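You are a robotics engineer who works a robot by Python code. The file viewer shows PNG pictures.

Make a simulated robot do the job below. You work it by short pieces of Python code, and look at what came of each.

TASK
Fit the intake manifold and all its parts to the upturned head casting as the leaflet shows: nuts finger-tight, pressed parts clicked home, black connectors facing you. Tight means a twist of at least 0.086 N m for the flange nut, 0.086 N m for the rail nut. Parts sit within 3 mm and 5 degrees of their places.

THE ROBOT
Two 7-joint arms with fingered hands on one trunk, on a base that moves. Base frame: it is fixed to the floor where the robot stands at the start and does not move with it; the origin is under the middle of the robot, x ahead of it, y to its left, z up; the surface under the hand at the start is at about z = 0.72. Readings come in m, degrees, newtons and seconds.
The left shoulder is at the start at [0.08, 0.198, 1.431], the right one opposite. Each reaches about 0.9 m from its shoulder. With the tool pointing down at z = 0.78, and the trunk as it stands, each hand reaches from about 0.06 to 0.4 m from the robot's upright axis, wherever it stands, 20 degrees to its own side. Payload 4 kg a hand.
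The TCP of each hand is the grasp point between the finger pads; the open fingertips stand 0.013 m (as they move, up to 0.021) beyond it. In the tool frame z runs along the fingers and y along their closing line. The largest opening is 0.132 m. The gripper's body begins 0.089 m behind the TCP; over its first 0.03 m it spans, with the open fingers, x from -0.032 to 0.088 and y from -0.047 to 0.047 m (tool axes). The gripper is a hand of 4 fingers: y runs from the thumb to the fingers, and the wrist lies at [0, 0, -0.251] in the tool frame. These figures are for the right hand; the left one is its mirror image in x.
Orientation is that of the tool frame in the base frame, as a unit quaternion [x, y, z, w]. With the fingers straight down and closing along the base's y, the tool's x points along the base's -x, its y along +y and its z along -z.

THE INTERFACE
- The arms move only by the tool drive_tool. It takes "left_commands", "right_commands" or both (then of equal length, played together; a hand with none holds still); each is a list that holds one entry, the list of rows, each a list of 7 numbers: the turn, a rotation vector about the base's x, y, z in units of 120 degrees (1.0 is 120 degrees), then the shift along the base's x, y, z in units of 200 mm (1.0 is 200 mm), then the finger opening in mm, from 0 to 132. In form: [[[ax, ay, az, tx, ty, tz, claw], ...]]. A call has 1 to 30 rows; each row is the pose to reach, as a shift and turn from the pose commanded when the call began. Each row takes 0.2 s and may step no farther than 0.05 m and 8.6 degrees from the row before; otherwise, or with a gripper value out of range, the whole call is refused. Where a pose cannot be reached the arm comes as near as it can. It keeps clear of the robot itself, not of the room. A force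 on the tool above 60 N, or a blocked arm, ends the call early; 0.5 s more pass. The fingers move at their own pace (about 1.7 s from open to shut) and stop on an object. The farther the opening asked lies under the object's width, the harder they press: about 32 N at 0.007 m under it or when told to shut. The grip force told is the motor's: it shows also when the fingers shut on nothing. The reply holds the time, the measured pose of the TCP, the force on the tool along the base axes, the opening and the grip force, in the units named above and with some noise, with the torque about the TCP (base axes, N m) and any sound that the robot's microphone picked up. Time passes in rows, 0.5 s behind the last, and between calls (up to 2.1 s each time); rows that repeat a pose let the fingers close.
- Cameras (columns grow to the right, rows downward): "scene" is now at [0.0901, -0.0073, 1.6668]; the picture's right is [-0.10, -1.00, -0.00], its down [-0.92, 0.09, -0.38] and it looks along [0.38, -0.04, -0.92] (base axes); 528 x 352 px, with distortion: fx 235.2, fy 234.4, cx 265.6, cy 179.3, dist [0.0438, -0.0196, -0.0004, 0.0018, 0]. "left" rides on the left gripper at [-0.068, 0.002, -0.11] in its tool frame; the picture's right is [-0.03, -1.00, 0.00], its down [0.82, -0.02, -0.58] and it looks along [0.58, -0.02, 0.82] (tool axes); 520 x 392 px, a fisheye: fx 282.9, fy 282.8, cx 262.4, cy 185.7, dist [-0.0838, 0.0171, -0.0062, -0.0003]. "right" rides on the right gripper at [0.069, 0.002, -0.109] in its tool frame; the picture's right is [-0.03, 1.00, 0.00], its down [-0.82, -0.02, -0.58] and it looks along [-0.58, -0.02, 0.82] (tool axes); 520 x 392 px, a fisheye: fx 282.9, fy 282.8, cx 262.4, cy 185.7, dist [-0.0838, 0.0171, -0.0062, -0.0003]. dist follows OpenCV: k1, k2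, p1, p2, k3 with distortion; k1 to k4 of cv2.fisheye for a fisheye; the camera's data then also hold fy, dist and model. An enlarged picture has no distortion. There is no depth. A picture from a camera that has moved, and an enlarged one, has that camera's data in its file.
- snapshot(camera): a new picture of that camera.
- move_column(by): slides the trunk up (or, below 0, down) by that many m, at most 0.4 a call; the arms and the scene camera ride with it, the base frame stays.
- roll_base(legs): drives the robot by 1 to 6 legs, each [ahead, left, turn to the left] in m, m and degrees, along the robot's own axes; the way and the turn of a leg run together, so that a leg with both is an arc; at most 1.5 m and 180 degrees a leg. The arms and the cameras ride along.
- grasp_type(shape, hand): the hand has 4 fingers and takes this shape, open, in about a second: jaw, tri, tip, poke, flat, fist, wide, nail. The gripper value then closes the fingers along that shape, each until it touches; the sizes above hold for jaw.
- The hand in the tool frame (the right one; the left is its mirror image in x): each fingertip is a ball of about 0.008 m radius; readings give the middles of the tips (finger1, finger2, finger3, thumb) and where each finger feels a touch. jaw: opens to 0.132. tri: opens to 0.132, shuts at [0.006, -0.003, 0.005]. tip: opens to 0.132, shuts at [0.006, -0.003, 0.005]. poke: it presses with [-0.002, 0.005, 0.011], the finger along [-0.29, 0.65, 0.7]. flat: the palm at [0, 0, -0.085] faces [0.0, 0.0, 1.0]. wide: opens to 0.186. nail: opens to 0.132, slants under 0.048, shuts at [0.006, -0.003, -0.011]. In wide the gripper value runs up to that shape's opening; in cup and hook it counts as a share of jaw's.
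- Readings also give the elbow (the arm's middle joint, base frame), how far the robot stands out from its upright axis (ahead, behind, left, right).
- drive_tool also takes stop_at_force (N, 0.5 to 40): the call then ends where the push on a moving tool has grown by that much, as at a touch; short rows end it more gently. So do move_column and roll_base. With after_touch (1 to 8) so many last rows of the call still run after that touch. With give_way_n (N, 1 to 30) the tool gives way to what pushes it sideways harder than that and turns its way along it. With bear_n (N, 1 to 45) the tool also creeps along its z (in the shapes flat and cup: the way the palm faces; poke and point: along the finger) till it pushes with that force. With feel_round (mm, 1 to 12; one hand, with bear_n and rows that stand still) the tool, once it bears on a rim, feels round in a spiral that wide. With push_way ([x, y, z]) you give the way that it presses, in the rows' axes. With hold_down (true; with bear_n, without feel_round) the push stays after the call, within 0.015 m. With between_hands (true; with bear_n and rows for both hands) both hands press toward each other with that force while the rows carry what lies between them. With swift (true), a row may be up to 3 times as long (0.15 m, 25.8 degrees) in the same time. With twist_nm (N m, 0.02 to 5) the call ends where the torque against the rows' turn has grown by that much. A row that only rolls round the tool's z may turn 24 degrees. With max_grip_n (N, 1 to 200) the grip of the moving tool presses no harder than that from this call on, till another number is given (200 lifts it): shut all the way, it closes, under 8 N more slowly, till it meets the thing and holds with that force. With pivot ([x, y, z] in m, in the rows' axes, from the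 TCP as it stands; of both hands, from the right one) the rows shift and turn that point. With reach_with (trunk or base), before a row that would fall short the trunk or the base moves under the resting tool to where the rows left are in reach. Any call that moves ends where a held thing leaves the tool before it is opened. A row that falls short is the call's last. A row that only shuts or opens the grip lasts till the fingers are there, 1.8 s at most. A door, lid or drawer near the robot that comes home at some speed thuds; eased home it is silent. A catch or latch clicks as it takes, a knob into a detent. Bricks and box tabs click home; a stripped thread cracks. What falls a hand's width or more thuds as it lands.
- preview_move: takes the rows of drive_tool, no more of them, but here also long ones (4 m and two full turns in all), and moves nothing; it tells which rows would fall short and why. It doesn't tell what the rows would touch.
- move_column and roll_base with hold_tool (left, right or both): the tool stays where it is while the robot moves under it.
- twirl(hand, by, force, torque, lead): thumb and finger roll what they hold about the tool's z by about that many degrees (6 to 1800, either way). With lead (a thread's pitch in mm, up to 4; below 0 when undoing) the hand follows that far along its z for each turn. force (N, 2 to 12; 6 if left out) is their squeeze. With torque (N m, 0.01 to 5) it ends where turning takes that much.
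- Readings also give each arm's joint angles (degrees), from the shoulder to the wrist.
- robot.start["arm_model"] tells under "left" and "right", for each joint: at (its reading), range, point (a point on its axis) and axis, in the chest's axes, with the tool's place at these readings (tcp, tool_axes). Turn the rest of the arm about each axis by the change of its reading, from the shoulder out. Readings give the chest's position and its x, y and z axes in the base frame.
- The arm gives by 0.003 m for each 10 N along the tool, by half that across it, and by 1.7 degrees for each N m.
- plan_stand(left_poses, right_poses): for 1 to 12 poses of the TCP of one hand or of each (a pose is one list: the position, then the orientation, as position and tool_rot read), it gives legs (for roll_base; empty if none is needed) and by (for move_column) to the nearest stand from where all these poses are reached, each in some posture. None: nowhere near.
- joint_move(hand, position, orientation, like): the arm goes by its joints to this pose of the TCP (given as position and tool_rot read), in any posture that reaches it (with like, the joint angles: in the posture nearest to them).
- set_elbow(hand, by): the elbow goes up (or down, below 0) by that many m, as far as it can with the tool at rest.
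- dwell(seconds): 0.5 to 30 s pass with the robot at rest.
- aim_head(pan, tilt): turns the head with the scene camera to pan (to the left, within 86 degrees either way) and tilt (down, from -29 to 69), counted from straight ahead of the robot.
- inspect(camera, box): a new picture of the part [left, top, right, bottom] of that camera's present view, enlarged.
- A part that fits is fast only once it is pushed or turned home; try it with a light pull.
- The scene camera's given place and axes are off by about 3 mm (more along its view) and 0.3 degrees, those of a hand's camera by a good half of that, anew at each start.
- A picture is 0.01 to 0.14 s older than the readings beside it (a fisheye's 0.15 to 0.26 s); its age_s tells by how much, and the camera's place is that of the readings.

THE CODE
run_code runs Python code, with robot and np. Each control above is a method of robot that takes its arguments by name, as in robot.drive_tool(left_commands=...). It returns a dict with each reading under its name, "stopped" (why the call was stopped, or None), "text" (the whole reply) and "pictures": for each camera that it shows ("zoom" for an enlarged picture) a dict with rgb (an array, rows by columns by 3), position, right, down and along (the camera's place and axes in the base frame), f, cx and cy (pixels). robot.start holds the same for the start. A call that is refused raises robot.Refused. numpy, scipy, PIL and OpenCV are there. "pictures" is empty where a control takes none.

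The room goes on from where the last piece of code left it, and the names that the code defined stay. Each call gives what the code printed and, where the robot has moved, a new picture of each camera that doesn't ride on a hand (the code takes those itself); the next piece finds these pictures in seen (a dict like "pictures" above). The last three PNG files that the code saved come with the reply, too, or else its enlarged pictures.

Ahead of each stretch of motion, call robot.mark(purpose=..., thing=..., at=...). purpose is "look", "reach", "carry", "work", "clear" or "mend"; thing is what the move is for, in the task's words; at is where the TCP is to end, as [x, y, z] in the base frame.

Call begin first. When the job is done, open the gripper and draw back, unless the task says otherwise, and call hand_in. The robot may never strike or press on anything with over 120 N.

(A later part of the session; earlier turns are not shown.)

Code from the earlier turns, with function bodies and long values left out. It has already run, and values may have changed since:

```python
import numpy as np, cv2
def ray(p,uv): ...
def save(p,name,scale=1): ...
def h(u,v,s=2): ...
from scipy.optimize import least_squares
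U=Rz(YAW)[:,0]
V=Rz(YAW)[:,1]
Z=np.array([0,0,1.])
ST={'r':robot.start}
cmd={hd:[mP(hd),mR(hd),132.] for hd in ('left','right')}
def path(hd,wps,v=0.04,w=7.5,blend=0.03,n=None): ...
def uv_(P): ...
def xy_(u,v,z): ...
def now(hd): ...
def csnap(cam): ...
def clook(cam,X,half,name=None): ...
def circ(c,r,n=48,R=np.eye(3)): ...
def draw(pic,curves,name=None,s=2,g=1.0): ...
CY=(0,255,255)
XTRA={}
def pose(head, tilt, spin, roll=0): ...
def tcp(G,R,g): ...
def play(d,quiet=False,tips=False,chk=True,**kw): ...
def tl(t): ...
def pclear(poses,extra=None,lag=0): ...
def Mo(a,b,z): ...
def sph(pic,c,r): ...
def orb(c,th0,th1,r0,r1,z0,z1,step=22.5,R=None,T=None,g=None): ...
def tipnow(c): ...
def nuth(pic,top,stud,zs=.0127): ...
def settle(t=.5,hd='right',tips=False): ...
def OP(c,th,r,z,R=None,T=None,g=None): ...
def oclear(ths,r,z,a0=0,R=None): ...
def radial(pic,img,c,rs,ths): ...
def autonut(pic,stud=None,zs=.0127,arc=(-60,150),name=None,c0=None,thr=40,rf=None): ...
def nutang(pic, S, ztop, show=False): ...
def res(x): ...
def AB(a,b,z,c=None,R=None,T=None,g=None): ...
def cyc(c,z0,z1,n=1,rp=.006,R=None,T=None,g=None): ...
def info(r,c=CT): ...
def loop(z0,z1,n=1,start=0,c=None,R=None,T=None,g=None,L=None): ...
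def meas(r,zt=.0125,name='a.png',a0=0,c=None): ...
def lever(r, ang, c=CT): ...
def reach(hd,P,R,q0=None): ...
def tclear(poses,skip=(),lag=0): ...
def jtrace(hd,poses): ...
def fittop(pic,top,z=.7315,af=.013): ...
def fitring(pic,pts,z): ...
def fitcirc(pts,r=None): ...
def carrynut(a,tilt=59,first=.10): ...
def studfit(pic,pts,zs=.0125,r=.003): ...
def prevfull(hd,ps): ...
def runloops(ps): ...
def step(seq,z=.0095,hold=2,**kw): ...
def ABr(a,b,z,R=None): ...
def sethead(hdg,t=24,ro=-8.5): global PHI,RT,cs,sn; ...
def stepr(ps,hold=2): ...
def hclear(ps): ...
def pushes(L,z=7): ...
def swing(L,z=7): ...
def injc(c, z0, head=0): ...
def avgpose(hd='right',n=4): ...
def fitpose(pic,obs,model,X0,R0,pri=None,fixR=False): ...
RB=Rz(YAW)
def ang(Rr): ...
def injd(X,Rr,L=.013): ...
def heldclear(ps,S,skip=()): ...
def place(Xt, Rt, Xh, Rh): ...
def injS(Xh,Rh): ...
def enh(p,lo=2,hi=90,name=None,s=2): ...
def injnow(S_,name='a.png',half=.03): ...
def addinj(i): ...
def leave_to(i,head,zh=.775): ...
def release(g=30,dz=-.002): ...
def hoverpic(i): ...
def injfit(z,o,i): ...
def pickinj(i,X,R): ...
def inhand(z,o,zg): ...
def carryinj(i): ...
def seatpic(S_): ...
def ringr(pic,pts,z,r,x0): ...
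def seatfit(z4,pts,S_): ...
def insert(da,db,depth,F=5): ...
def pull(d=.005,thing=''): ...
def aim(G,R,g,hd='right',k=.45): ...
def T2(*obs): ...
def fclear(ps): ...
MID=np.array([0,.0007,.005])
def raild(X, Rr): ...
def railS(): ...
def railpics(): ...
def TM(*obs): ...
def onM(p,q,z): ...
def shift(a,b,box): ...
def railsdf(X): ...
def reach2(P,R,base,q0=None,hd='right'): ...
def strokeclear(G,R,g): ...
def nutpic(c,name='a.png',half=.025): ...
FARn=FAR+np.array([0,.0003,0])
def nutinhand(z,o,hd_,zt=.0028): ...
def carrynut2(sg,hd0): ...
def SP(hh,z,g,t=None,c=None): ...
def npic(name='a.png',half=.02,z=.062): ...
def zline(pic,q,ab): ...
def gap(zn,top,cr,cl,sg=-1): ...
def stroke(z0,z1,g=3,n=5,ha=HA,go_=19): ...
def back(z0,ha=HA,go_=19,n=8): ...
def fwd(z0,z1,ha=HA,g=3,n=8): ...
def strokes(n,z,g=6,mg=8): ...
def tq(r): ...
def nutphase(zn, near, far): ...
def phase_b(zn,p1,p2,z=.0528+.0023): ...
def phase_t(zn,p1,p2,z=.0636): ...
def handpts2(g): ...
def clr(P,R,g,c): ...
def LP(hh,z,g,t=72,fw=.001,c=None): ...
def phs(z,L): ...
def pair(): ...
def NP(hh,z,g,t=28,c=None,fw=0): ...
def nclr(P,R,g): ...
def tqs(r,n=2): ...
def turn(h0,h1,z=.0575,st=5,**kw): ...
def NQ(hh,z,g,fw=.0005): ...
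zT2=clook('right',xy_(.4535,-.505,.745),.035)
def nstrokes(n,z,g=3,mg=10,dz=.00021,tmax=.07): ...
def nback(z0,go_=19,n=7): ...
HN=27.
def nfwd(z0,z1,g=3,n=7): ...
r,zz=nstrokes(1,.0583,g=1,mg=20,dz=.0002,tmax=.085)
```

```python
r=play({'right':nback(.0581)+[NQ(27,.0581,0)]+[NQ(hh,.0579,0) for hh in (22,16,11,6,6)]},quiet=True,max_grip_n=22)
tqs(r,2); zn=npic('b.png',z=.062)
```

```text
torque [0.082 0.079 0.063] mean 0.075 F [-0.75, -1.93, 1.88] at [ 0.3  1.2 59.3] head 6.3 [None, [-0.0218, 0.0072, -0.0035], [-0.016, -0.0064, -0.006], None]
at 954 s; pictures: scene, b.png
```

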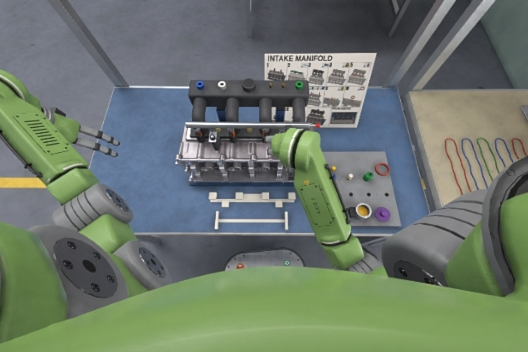

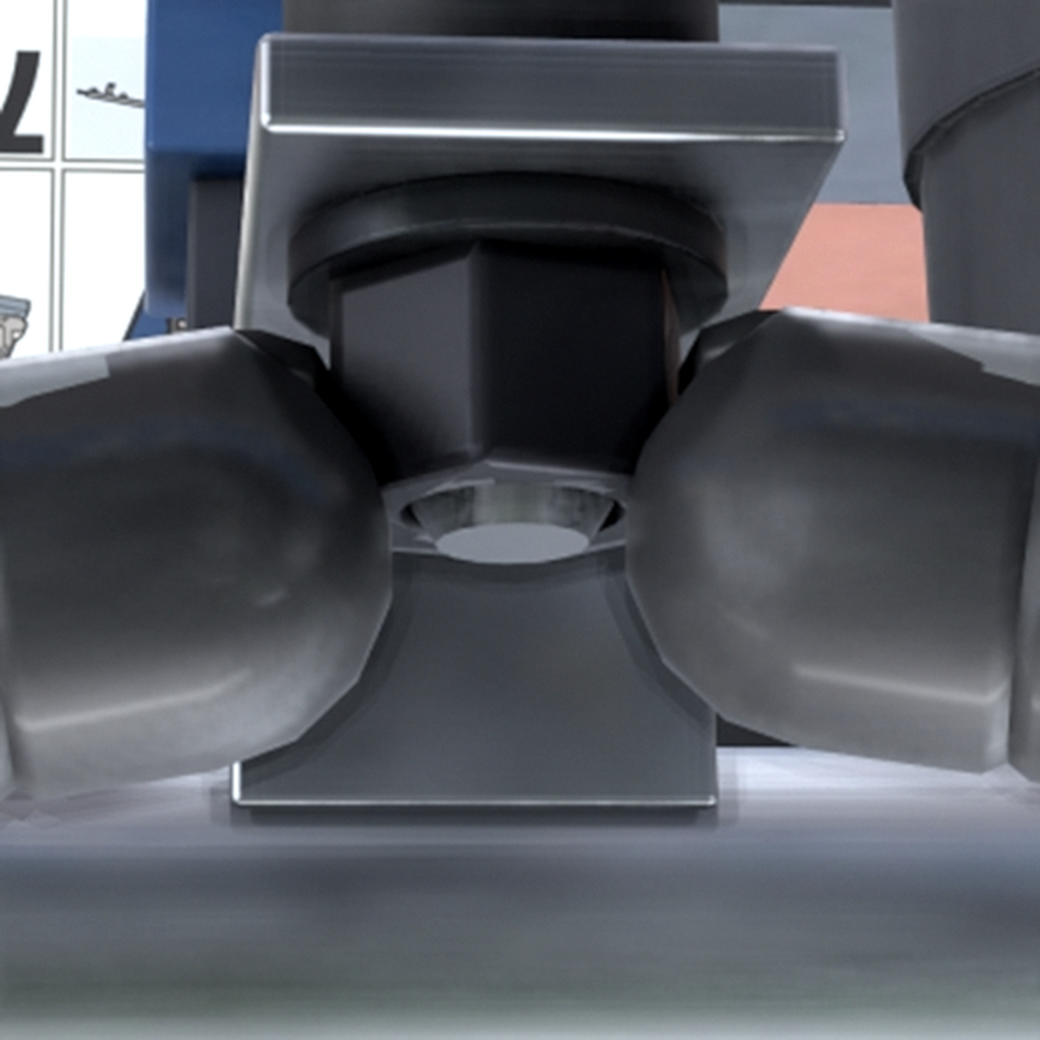

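```python
r=turn(6,-8,z=.0579); tqs(r,3); zn=npic('b.png',z=.062)
```

```text
gf 21.6  []
torque [0.146 0.117 0.138 0.094] mean 0.124 F [-3.65, -0.29, 2.81] at [-0.2  0.7 59.8] head -7.5 [None, [-0.0214, 0.0076, -0.0045], [-0.0158, -0.0075, -0.0054], None]
at 957 s; pictures: scene, b.png
```

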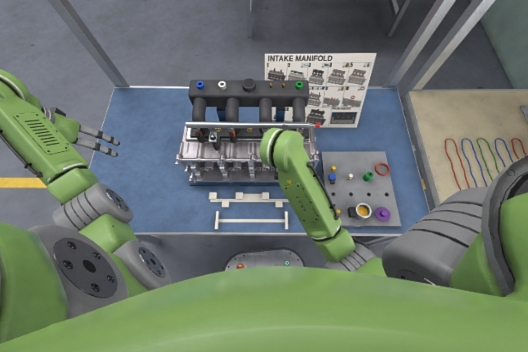

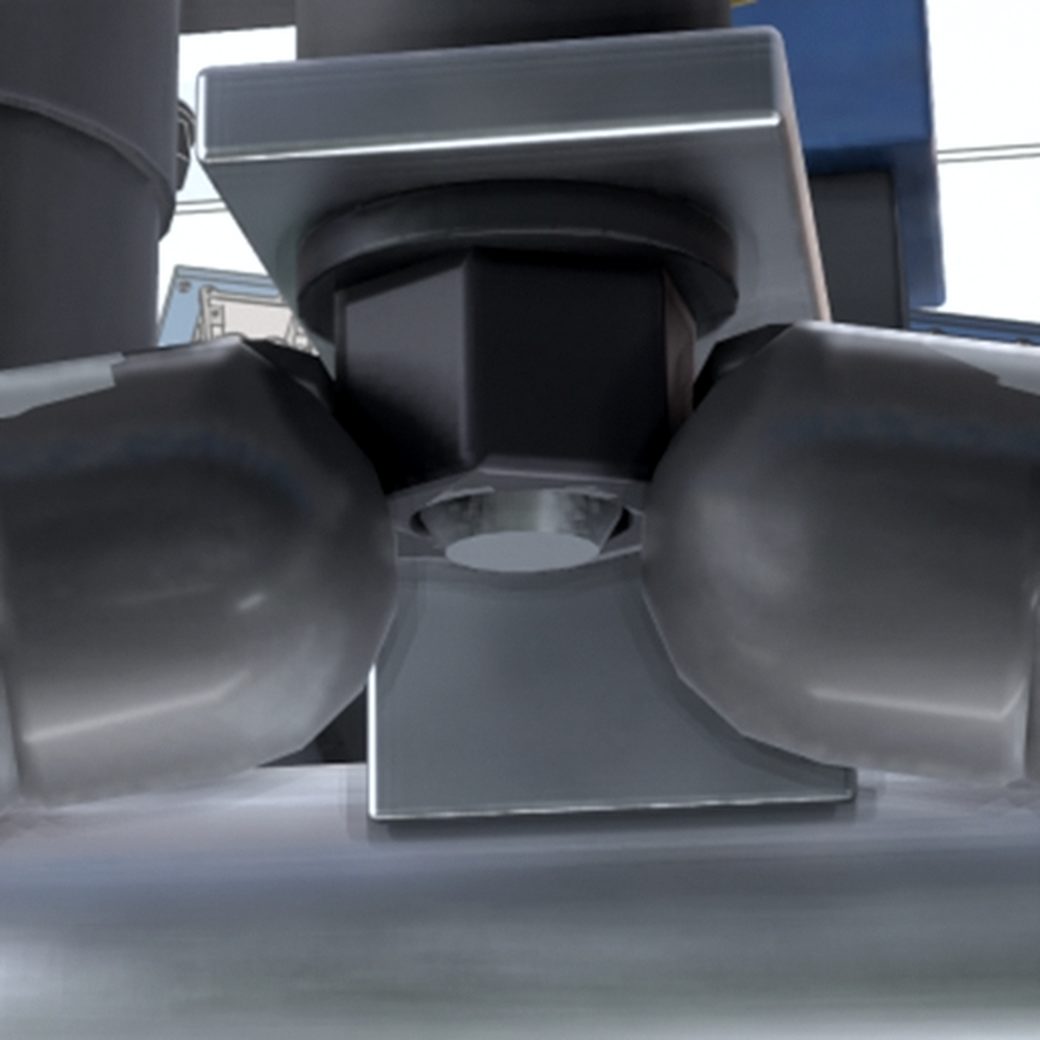

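```python
r=turn(-8,-15,z=.0579); tqs(r,2); zn=npic('b.png',z=.062)
```

```text
gf 21.6  []
torque [0.165 0.112 0.08 ] mean 0.119 F [-2.38, -2.03, 3.38] at [ 0.9  1.6 59.3] head -14.8 [None, [-0.0205, 0.0073, -0.0035], [-0.0176, -0.0074, -0.005], None]
at 959 s; pictures: scene, b.png
```

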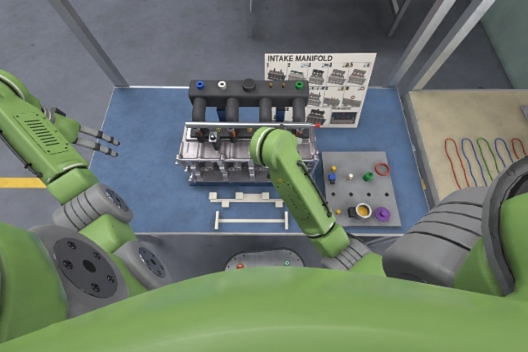

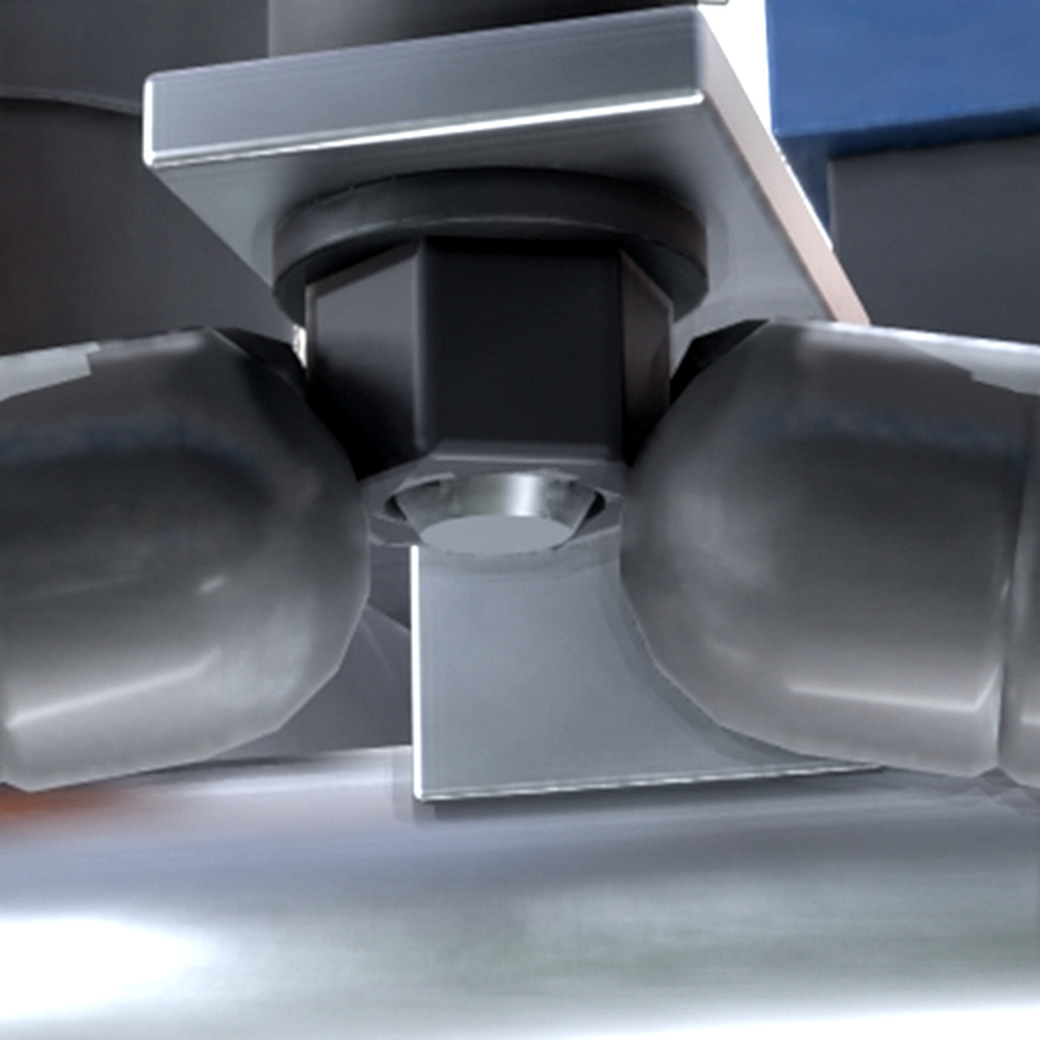

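```python
q0=np.array(ST['r']['right_joint angles']); print(q0,ST['r']['chest position'])
print([ (j.get('range')) for j in robot.start['arm_model']['right']['joints']] if 'joints' in robot.start['arm_model']['right'] else robot.start['arm_model']['right'].keys())
for nm,a,zg in [('green',.1604,.125),('pin2',.11,.105),('spig',0,.13),('white',-.085,.115),('blue',-.155,.11)]:
    print(nm,uv_(Mo(a,.105,zg)))
    for t in (0,10,20,30):
        out=[]
        for hd_ in (0,20):
            R=pose(hd_,t,0); P=tcp(Mo(a,.105,zg+.03),R,FARn); q,e=reach('right',P,R,q0); out.append((hd_,q.astype(int).tolist(),e))
        print('  ',t,out)
```

```text
[-31.7 -20.3  32.  109.6 112.4 120.2  91.8] [-0.0168, -0.0926, 1.3846]
dict_keys(['at', 'range', 'point', 'axis', 'slides', 'tcp', 'tool_axes'])
green [ 0.6439 -0.2012  1.0693]
   0 [(0, [-3, 29, 54, 32, 113, 156, 32], np.float64(0.0)), (20, [-2, 29, 56, 30, 115, 153, 13], np.float64(0.0))]
   10 [(0, [-4, 19, 52, 52, 116, 151, 36], np.float64(0.0)), (20, [-1, 19, 54, 50, 121, 150, 16], np.float64(0.0))]
   20 [(0, [-5, 13, 46, 71, 121, 142, 43], np.float64(0.0)), (20, [0, 13, 47, 70, 130, 142, 23], np.float64(0.0))]
   30 [(0, [-6, 10, 36, 88, 127, 131, 51], np.float64(0.0)), (20, [1, 10, 35, 88, 140, 131, 30], np.float64(0.0))]
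pin2 [ 0.644  -0.1508  1.0493]
   0 [(0, [-8, 33, 44, 39, 115, 154, 38], np.float64(0.0)), (20, [-8, 32, 46, 36, 117, 152, 20], np.float64(0.0))]
   10 [(0, [-9, 23, 43, 56, 117, 148, 43], np.float64(0.0)), (20, [-7, 22, 45, 55, 122, 147, 24], np.float64(0.0))]
   20 [(0, [-11, 19, 33, 77, 120, 141, 49], np.float64(0.0)), (20, [-6, 16, 38, 74, 130, 138, 31], np.float64(0.0))]
   30 [(0, [-12, 11, 33, 86, 127, 126, 59], np.float64(0.0)), (20, [-6, 10, 34, 86, 141, 125, 39], np.float64(0.0))]
spig [ 0.6443 -0.0408  1.0743]
   0 [(0, [-19, 48, 28, 38, 117, 152, 51], np.float64(0.0)), (20, [-18, 47, 31, 36, 118, 150, 31], np.float64(0.0))]
   10 [(0, [-21, 37, 33, 52, 116, 147, 55], np.float64(0.0)), (20, [-18, 35, 36, 51, 121, 146, 35], np.float64(0.0))]
   20 [(0, [-23, 28, 33, 65, 118, 138, 61], np.float64(0.0)), (20, [-19, 26, 35, 66, 127, 137, 42], np.float64(0.0))]
   30 [(0, [-25, 23, 28, 78, 119, 128, 68], np.float64(0.0)), (20, [-19, 20, 30, 81, 134, 126, 49], np.float64(0.0))]
white [0.6445 0.0442 1.0593]
   0 [(0, [-26, 67, 3, 34, 131, 133, 72], np.float64(0.0)), (20, [-25, 66, 6, 34, 130, 134, 51], np.float64(0.0))]
   10 [(0, [-28, 51, 15, 48, 125, 134, 72], np.float64(0.0)), (20, [-26, 48, 19, 49, 128, 134, 51], np.float64(0.0))]
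   20 [(0, [-30, 40, 20, 58, 122, 128, 76], np.float64(0.0)), (20, [-27, 36, 23, 62, 131, 127, 56], np.float64(0.0))]
   30 [(0, [-33, 33, 21, 68, 121, 120, 81], np.float64(0.0)), (20, [-28, 28, 23, 73, 134, 117, 62], np.float64(0.0))]
blue [0.6447 0.1142 1.0543]
   0 [(0, [-31, 86, -12, 19, 145, 109, 91], np.float64(14.4)), (20, [-30, 86, -12, 19, 145, 109, 71], np.float64(12.7))]
   10 [(0, [-33, 70, 0, 33, 135, 116, 89], np.float64(0.0)), (20, [-32, 64, 4, 38, 137, 119, 66], np.float64(0.0))]
   20 [(0, [-36, 54, 10, 47, 128, 117, 89], np.float64(0.0)), (20, [-33, 48, 14, 52, 135, 117, 67], np.float64(0.0))]
   30 [(0, [-38, 44, 14, 56, 124, 111, 93], np.float64(0.0)), (20, [-34, 37, 18, 63, 136, 109, 72], np.float64(0.0))]
at 959 s; pictures: none, as the robot has not moved
```

```python
T=[('green',tcp(xy_(.4535,-.505,.745),pose(-20,0,0),FARn),pose(-20,0,0)),
('ring',tcp(xy_(.492,-.5765,.731),pose(-20,0,0),MID),pose(-20,0,0)),
('blue',tcp(xy_(.454,-.364,.733),pose(0,0,0),FARn),pose(0,0,0)),
('capB',tcp(xy_(.31,-.365,.733),pose(0,0,0),FARn),pose(0,0,0)),
('thr',tcp(xy_(.306,-.456,.75),pose(-90,0,0),MID),pose(-90,0,0)),
('purple',tcp(xy_(.303,-.541,.738),pose(-45,0,0),FARn),pose(-45,0,0))]
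for nm,a,zg in [('Pgreen',.1604,.125),('Pspig',0,.15),('Pwhite',-.085,.115),('Pblue',-.155,.11)]:
    R=pose(0,0,0); T.append((nm,tcp(Mo(a,.105,zg+.03),R,FARn),R))
for base in [(-.018,-.0915,1.38),(-.012,-.03,1.38),(-.008,.0,1.38),(.02,-.04,1.38)]:
    print(base)
    for nm,P,R in T:
        q,e=reach2(P,R,base); print('   ',nm,q.astype(int).tolist(),e)
print(ST['r']['stands out'])
```

```text
(-0.018, -0.0915, 1.38)
    green [38, -1, 32, 49, 151, 96, 49] 0.0
    ring [42, 35, 6, 26, 157, 79, 51] 0.0
    blue [19, -12, 34, 58, 151, 97, 47] 0.0
    capB [28, -35, 30, 86, 150, 97, 38] 0.0
    thr [45, -31, 41, 73, 149, 100, 110] 0.0
    purple [57, -21, 38, 65, 150, 98, 54] 0.0
    Pgreen [-3, 29, 60, 25, 117, 151, 36] 0.0
    Pspig [-18, 47, 39, 26, 119, 149, 53] 0.0
    Pwhite [-26, 64, 14, 26, 133, 131, 74] 0.0
    Pblue [-31, 86, -12, 19, 145, 110, 91] 13.2
(-0.012, -0.03, 1.38)
    green [44, 9, 27, 42, 152, 93, 43] 0.0
    ring [47, 53, -12, 19, 162, 67, 50] 14.7
    blue [28, -8, 33, 54, 151, 96, 38] 0.0
    capB [41, -32, 35, 78, 150, 97, 24] 0.0
    thr [53, -22, 40, 66, 149, 101, 101] 0.0
    purple [63, -11, 37, 54, 151, 96, 49] 0.0
    Pgreen [4, 27, 63, 24, 118, 151, 29] 0.0
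    Pspig [-13, 39, 52, 24, 117, 152, 45] 0.0
    Pwhite [-21, 49, 31, 30, 125, 141, 61] 0.0
    Pblue [-26, 67, 10, 25, 135, 128, 76] 0.0
(-0.008, 0.0, 1.38)
    green [47, 16, 23, 38, 153, 91, 41] 0.0
    ring [50, 54, -12, 19, 162, 65, 48] 26.2
    blue [32, -5, 32, 52, 151, 95, 34] 0.0
    capB [47, -30, 37, 74, 150, 97, 19] 0.0
    thr [57, -18, 40, 61, 149, 100, 98] 0.0
    purple [65, -4, 32, 52, 151, 96, 46] 0.0
    Pgreen [7, 26, 64, 24, 118, 150, 26] 0.0
    Pspig [-10, 35, 57, 23, 116, 153, 41] 0.0
    Pwhite [-18, 43, 38, 30, 122, 145, 56] 0.0
    Pblue [-24, 57, 21, 28, 130, 135, 69] 0.0
(0.02, -0.04, 1.38)
    green [47, 1, 31, 48, 151, 96, 40] 0.0
    ring [49, 44, -3, 22, 159, 74, 46] 0.0
    blue [29, -16, 36, 60, 151, 97, 37] 0.0
    capB [45, -37, 35, 83, 151, 96, 22] 0.0
    thr [57, -27, 39, 71, 149, 101, 97] 0.0
    purple [67, -16, 38, 59, 150, 97, 44] 0.0
    Pgreen [3, 16, 76, 23, 115, 153, 28] 0.0
    Pspig [-15, 29, 65, 22, 113, 156, 43] 0.0
    Pwhite [-23, 39, 43, 31, 120, 148, 58] 0.0
    Pblue [-28, 54, 25, 30, 128, 138, 72] 0.0
[0.525, 0.275, 0.565, 0.303]
at 959 s; pictures: none, as the robot has not moved
```

```python
G0=xy_(.4535,-.505,.746); Rg=pose(-20,8,0)
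pre=[NQ(-15,.0579,17),NQ(-15,.0605,18),NQ(-15,.073,18)]
hov=tcp(G0+Z*.065,Rg,FARn)
sv=list(cmd['right']); cmd['right']=[pre[-1][0],pre[-1][1],18]
wps=[(pre[-1][0]+Z*.03-U*.02-V*.015,pose(-15,30,0),18),(xy_(.42,-.33,1.01),pose(-16,22,0),18),(xy_(.43,-.46,.90),pose(-19,12,0),18),(hov,Rg,18)]
ps=path('right',wps,v=.045,blend=.04); cmd['right']=sv
allp=pre+ps
print(len(allp),[nclr(*p)[0] for p in allp[:6]],pclear(allp[3:],XTRA),min(fclear(allp[4:])),tclear(allp[4:]),tclear([(hov,Rg,132)]))
print(np.round(jtrace('right',allp)[::3]))
robot.mark(purpose='clear',thing='second rail nut',at=pre[-1][0].tolist())
r=play({'right':pre[:2]},quiet=True); print(r['right_force'],r['right_opening'])
robot.mark(purpose='reach',thing='green valve',at=tcp(G0,Rg,FARn).tolist())
r=play({'right':allp[2:]+[allp[-1]]})
r=robot.grasp_type(shape='tip',hand='right'); ST['r']=r; cmd['right'][2]=132
print(cmd['right'][0]-now('right')[0])
z=clook('right',G0,.035); enh(z,.5,99,'a.png'); s_=csnap('right'); save(s_,'b.png',2)
```

```text
16 [('tab', 4.2), ('tab', 6.8), ('tube', 12.2), ('tube', 28.6), ('tube', 40.3), ('tube', 42.1)] (9.6, (0, 'post', 0)) 61.8 (35.9, 11, 'nip') (50.3, 0, 'white')
[[-31. -20.  32. 109. 113. 121.  91.   0.]
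 [-30. -21.  38. 111. 107. 132.  81.   0.]
 [ -6. -29.  39. 120. 117. 136.  60.   0.]
 [ 20. -26.  37. 113. 131. 132.  44.   0.]
 [ 34. -15.  31.  93. 141. 120.  40.   0.]
 [ 38.  -5.  23.  78. 148. 106.  43.   0.]]
[0.2, -0.6, -0.4] 0.0173
R t965.0 [ 0.3876 -0.5401  0.8148] uv [ 0.4376 -0.5005] yaw -25.4 tilt [ 7.3 -3.2] F [0.9, 0.0, -0.1] M [0.01, 0.02, -0.03] op 0.0173 gf 0.0
   | stops so far: 1
[-0.0015  0.0018 -0.0014]
at 966 s; pictures: scene, a.png, b.png
```

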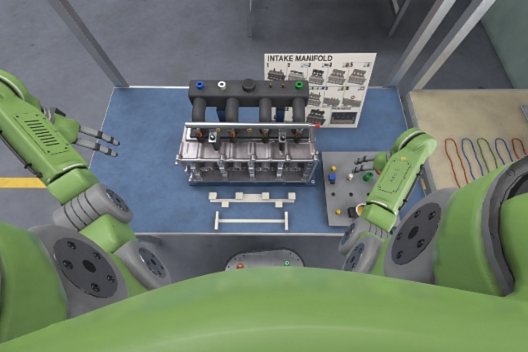

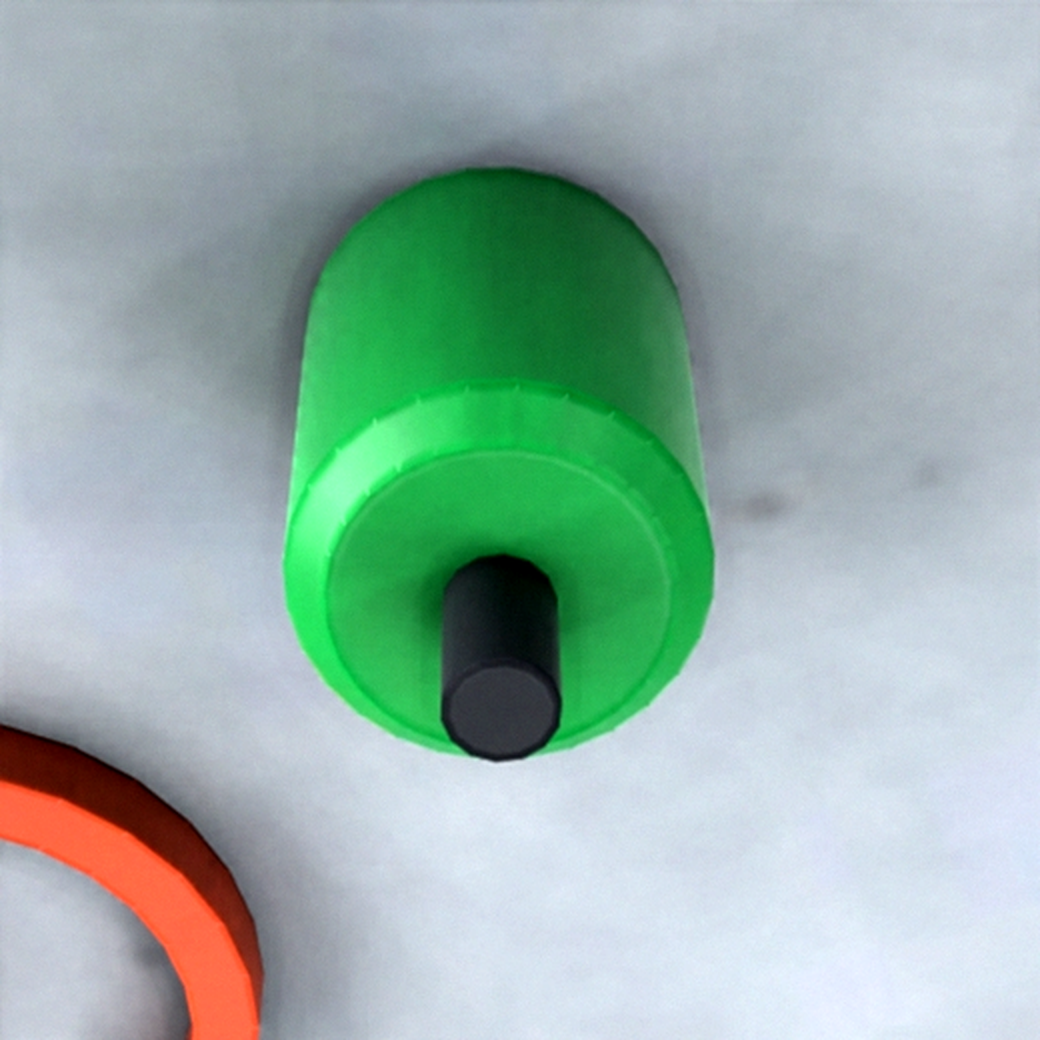

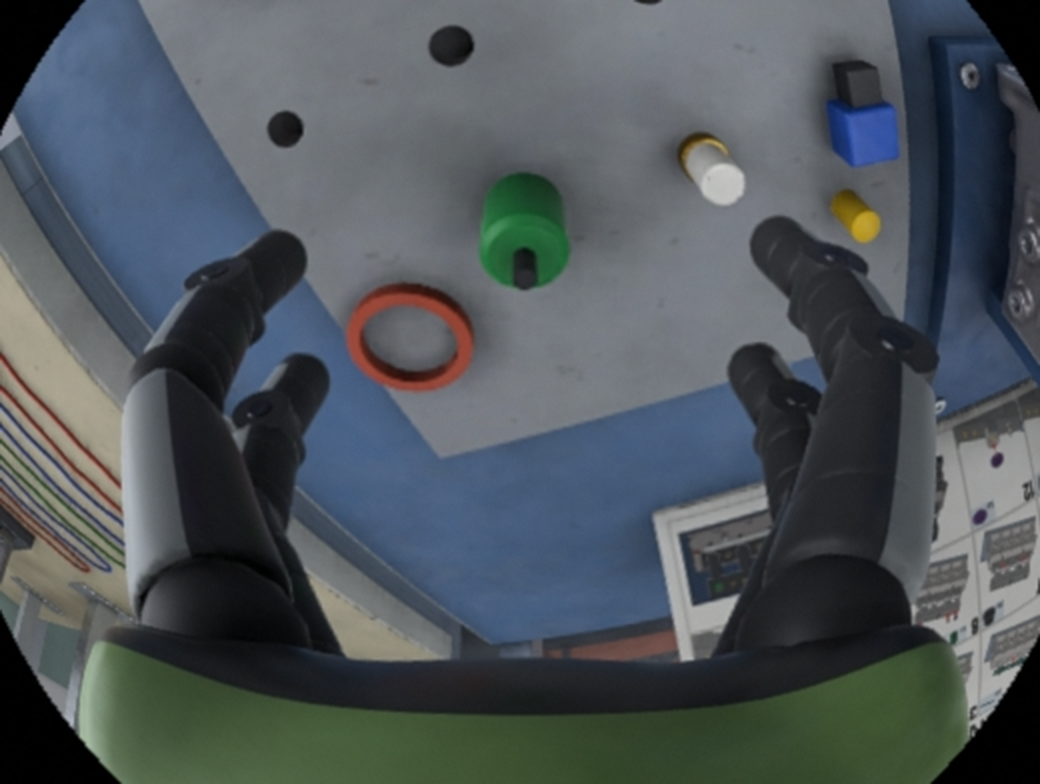

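```python
zG=z
print('nip',T2((zG,(501,712)),(zT2,(514,686))))
c,r_,e=fitring(zG,[(328,600),(345,520),(400,470),(500,450),(600,475),(655,530),(672,600),(650,675),(600,725),(400,725),(350,675)],.756); print(c,r_,e)
c,r_,e=fitring(zT2,[(447,590),(470,530),(540,505),(620,530),(690,595),(720,670),(700,740),(640,772),(570,760)],.756); print(c,r_,e)
c,r_,e=fitring(zG,[(285,570),(300,490),(360,420),(430,388),(500,380),(570,392),(650,440),(700,500),(714,570),(700,640),(300,640)],.753); print(c,r_,e)
c,r_,e=fitring(zG,[(312,295),(345,230),(400,190),(450,170),(500,167),(560,175),(620,205),(660,250),(680,295)],.7205); print(c,r_,e)
zW=clook('right',xy_(.455,-.435,.735),.03); enh(zW,.5,99.5,'a.png')
zB=clook('right',xy_(.46,-.366,.73),.05); enh(zB,.5,99.5,'b.png')
```

```text
nip (array([ 0.4525, -0.5065,  0.7707]), [0.48, 0.48])
[ 0.4537 -0.5074  0.756 ] 0.012211860904109213 0.0001391283148604993
[ 0.4516 -0.5061  0.756 ] 0.012206273827182465 3.429682051613557e-05
[ 0.4533 -0.5072  0.753 ] 0.015182737773743694 0.00011553687055623069
[ 0.4525 -0.507   0.7205] 0.015217974184693017 4.697936478052431e-05
at 966 s; pictures: a.png, b.png
```

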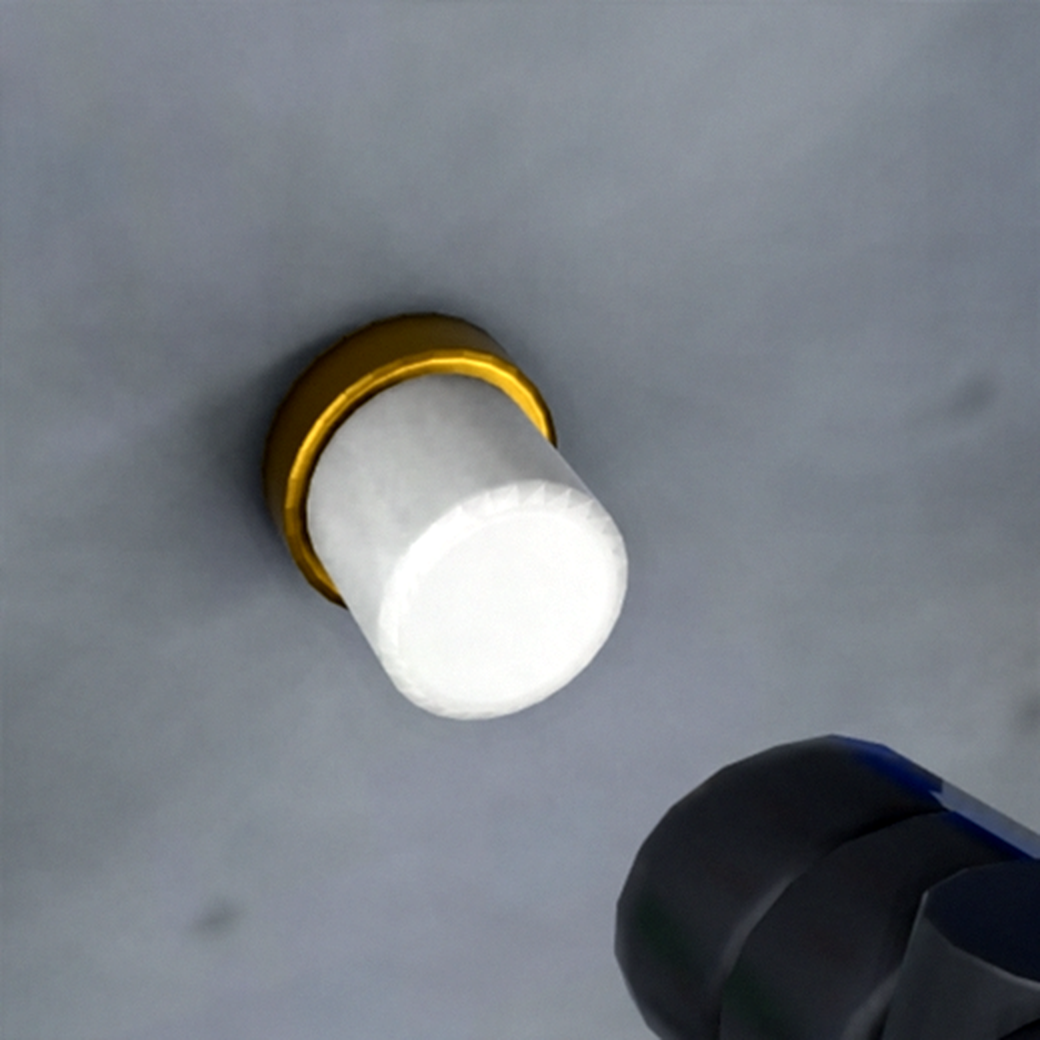

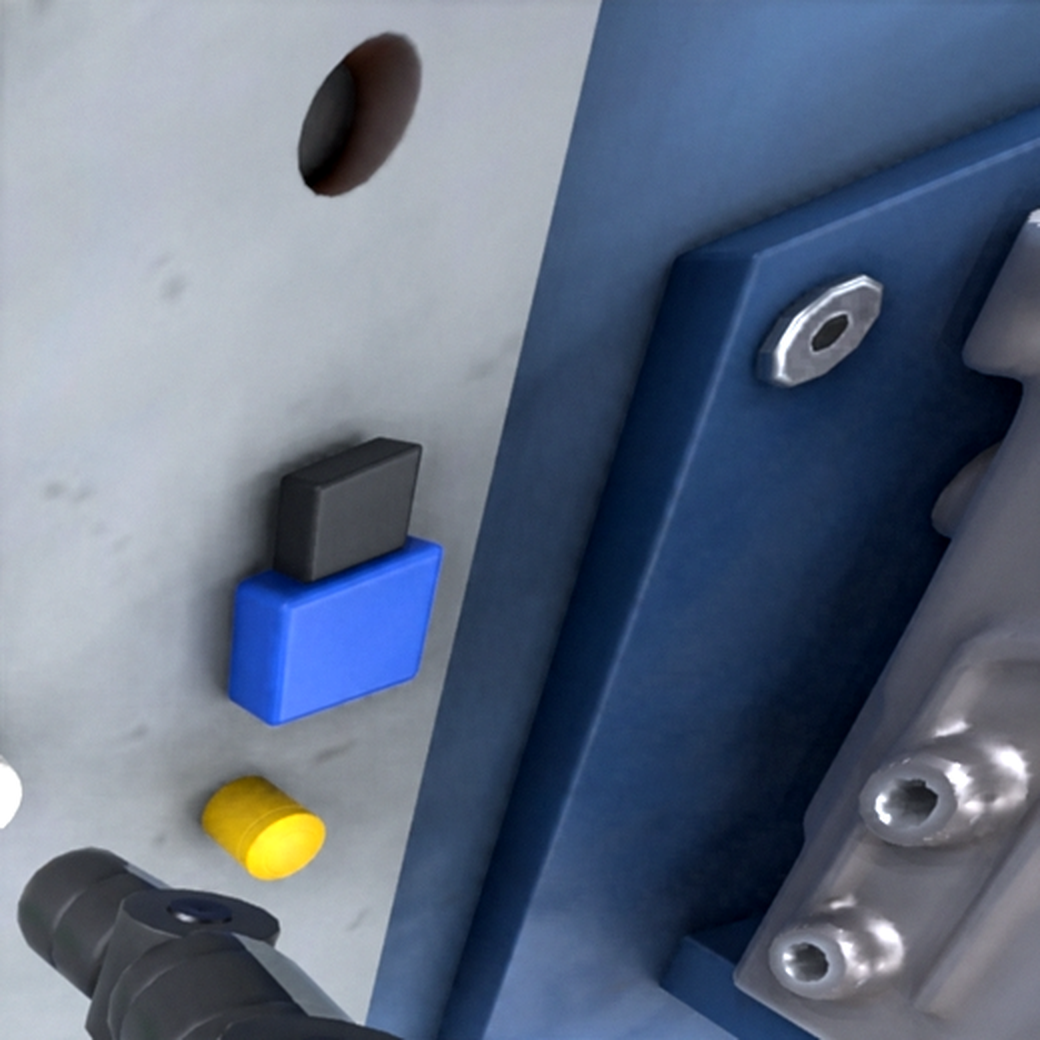

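```python
G0=xy_(.4525,-.507,.7455); Pg,Rg2=aim(G0,Rg,FARn,k=.6)
P0=cmd['right'][0]
xs=[.08,.2,.34,.5,.66,.8,.91,.98,1,1]; gs=[116,100,85,71,60,52,47,46,46,46]
ps=[(P0+(Pg-P0)*x,Rg2,g) for x,g in zip(xs,gs)]
print(tclear(ps,skip=('green','nip'),lag=2))
r=play({'right':ps},tips=True); Pm,Rm=now('right'); print(uv_(Pm+Rm@FARn))
z=clook('right',G0,.04); e=enh(z,.5,97); draw(e,[(sph(z,Pm+Rm@(np.array(t)+[0,.0007,0]),.008),CY) for t in r['right_fingertips']]+[(circ(G0,.0152),CY)],'a.png')
```

```text
(11.5, 4, 'white')
R t968.3 [ 0.3851 -0.5405  0.7479] uv [ 0.4351 -0.5011] yaw -25.4 tilt [ 7.3 -3. ] F [-0.5, -0.6, 0.2] M [-0.05, 0.01, 0.01] op 0.0446 gf 0.0
   tips [[0.0184, 0.0298, 0.0055], [-0.018, 0.0301, 0.0044], [-0.0178, -0.0309, 0.0041], [0.0186, -0.0308, 0.0047]]
   | stops so far: 1
[ 0.4526 -0.5071  0.7455]
at 968 s; pictures: scene, a.png
```

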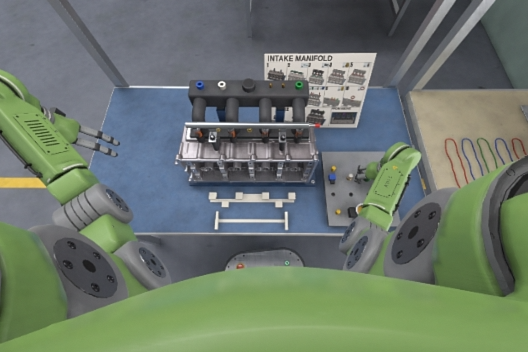

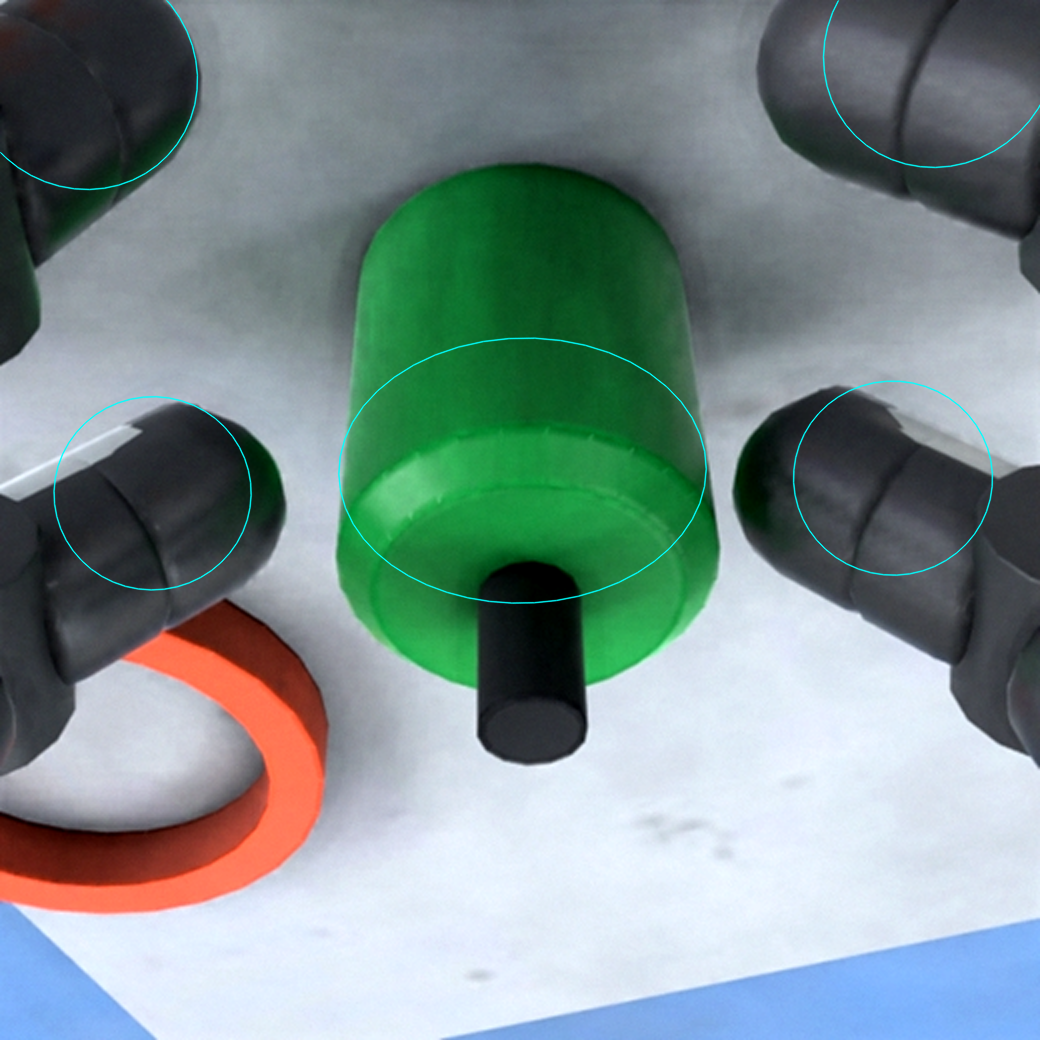

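```python
r=play({'right':[(Pg+Z*.0002,Rg2,38),(Pg,Rg2,20)]+[(Pg,Rg2,20)]*2},tips=True,max_grip_n=16)
Pm0,Rm0=now('right')
robot.mark(purpose='carry',thing='green valve',at=tcp(Mo(.1604,.105,.121),pose(0,8,0),FARn).tolist())
r=play({'right':[(Pg+Z*x,Rg2,20) for x in (.004,.012,.022,.035,.045,.045)]},tips=True)
Pm,Rm=now('right'); z=clook('right',Pm+Rm@FARn-Z*.012,.04); enh(z,.5,97,'a.png')
zs=clook('scene',Pm+Rm@FARn-Z*.012,.06); enh(zs,.5,99,'b.png')
```

```text
R t970.8 [ 0.3863 -0.5383  0.749 ] uv [ 0.4362 -0.4988] yaw -25.5 tilt [ 7.4 -3.3] F [0.3, 0.2, 2.5] M [0.01, -0.06, 0.03] op 0.0206 gf 0.0
   tips [[0.0187, 0.0176, 0.0052], [-0.0182, 0.0212, 0.0058], [-0.0173, -0.0206, 0.0066], [0.0192, -0.0173, 0.0048]]
   | right_mean force: [-0.11, 0.3, 1.28] | right_touch: [-, [-0.0189, 0.0145, 0.0064], [-0.0177, -0.0154, 0.0058], -] | stops so far: 1
R t972.5 [ 0.3854 -0.5397  0.791 ] uv [ 0.4354 -0.5003] yaw -25.4 tilt [ 7.2 -3.2] F [-0.5, 0.1, -0.5] M [0.01, 0.01, -0.02] op 0.0216 gf 0.2
   tips [[0.0187, 0.0176, 0.0052], [-0.0182, 0.0196, 0.0058], [-0.0176, -0.02, 0.0051], [0.0192, -0.0173, 0.0048]]
   | right_touch: [-, [-0.0196, 0.0152, 0.0058], [-0.0183, -0.0151, 0.0045], -] | stops so far: 1
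at 973 s; pictures: scene, a.png, b.png
```

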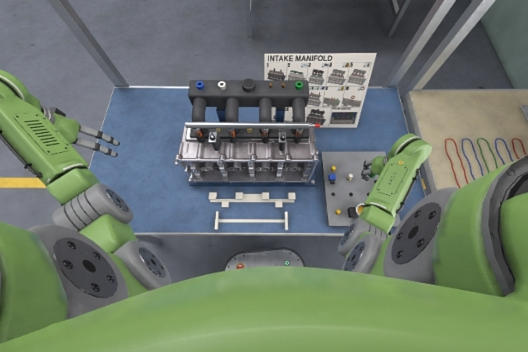

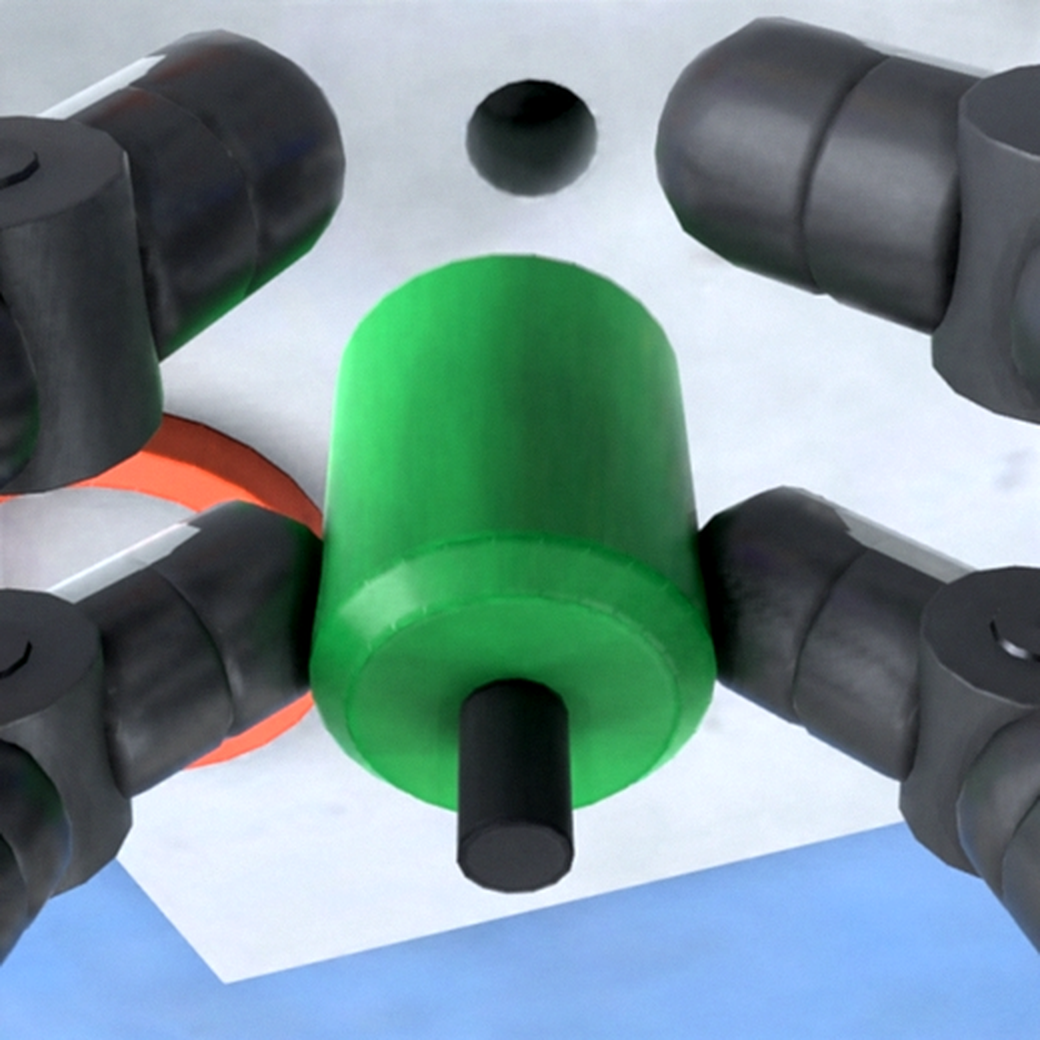

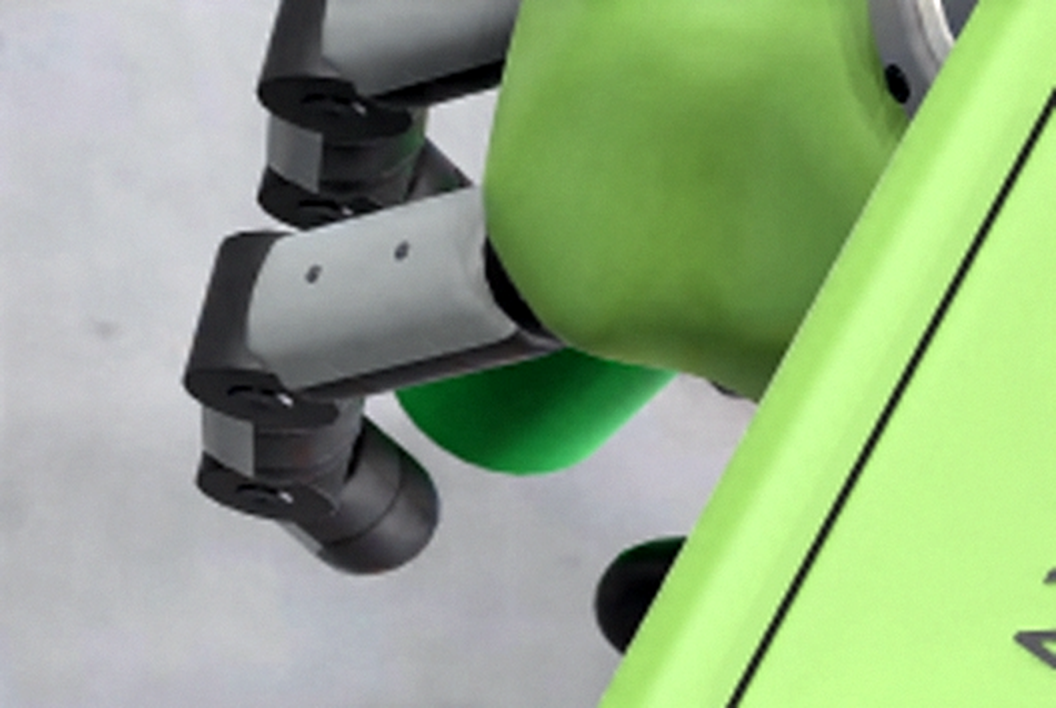

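```python
def fitrev(pic,circs,X0,a0=(0,0,1.),pri=None,wax=.2):
    a0=np.array(a0,float); rays=[[ray(pic,h(*q)) for q in pts] for _,_,pts in circs]
    def ax(x): a=a0+np.r_[x[3],x[4],0]; return a/np.linalg.norm(a)
    def res(x):
        X=X0+x[:3]; a=ax(x); out=[]
        for (rr,zl,_),rs in zip(circs,rays):
            c=X+a*zl
            for o,d in rs:
                W=o+d*((c-o)@a)/(d@a); out.append((np.linalg.norm(W-c)-rr)/.00015)
        return np.r_[out,x[3:5]/wax,pri(X,a) if pri else []]
    s=least_squares(res,np.zeros(5),x_scale=.001); n=sum(len(c[2]) for c in circs)
    return X0+s.x[:3],ax(s.x),round(float(np.sqrt(np.mean(s.fun[:n]**2))*.15),3)
cG=[(.0122,.037,[(328,600),(345,520),(400,470),(500,450),(600,475),(655,530),(672,600),(650,675),(600,725),(400,725),(350,675)]),
(.0152,.034,[(285,570),(300,490),(360,420),(430,388),(500,380),(570,392),(650,440),(700,500),(714,570),(700,640),(300,640)]),
(.0152,0,[(312,295),(345,230),(400,190),(450,170),(500,167),(560,175),(620,205),(660,250),(680,295)]),
(.004,.051,[(442,712),(460,672),(501,660),(545,675),(561,712),(540,750),(501,762),(460,748)])]
X,a,e=fitrev(zG,cG,xy_(.4525,-.507,.7205),pri=lambda X,a:[(X[2]-.7205)/.0003]); print(uv_(X),np.degrees(a@RB)[:2],e)
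P,R_,_=cmd['right']
r=play({'right':[(P+Z*.004,R_,12),(P+Z*.008,R_,8),(P+Z*.012,R_,8),(P+Z*.015,R_,8),(P+Z*.015,R_,8)]},tips=True,max_grip_n=16)
Pm,Rm=now('right'); z=clook('right',Pm+Rm@FARn-Z*.003,.035); enh(z,.5,97,'a.png')
```

```text
[ 0.4527 -0.5071  0.72  ] [0.004  0.0026] 0.227
R t973.9 [ 0.385  -0.5409  0.8062] uv [ 0.4351 -0.5015] yaw -25.4 tilt [ 7.2 -3.1] F [-0.5, -0.4, -0.9] M [-0.06, -0.01, -0.01] op 0.0172 gf 16.1
   tips [[0.0173, 0.0038, 0.0005], [-0.0179, 0.0205, 0.005], [-0.0176, -0.02, 0.0051], [0.0191, -0.0071, 0.0009]]
   | right_touch: [-, [-0.0189, 0.0153, 0.0049], [-0.0181, -0.0146, 0.0052], -] | stops so far: 1
at 974 s; pictures: scene, a.png
```

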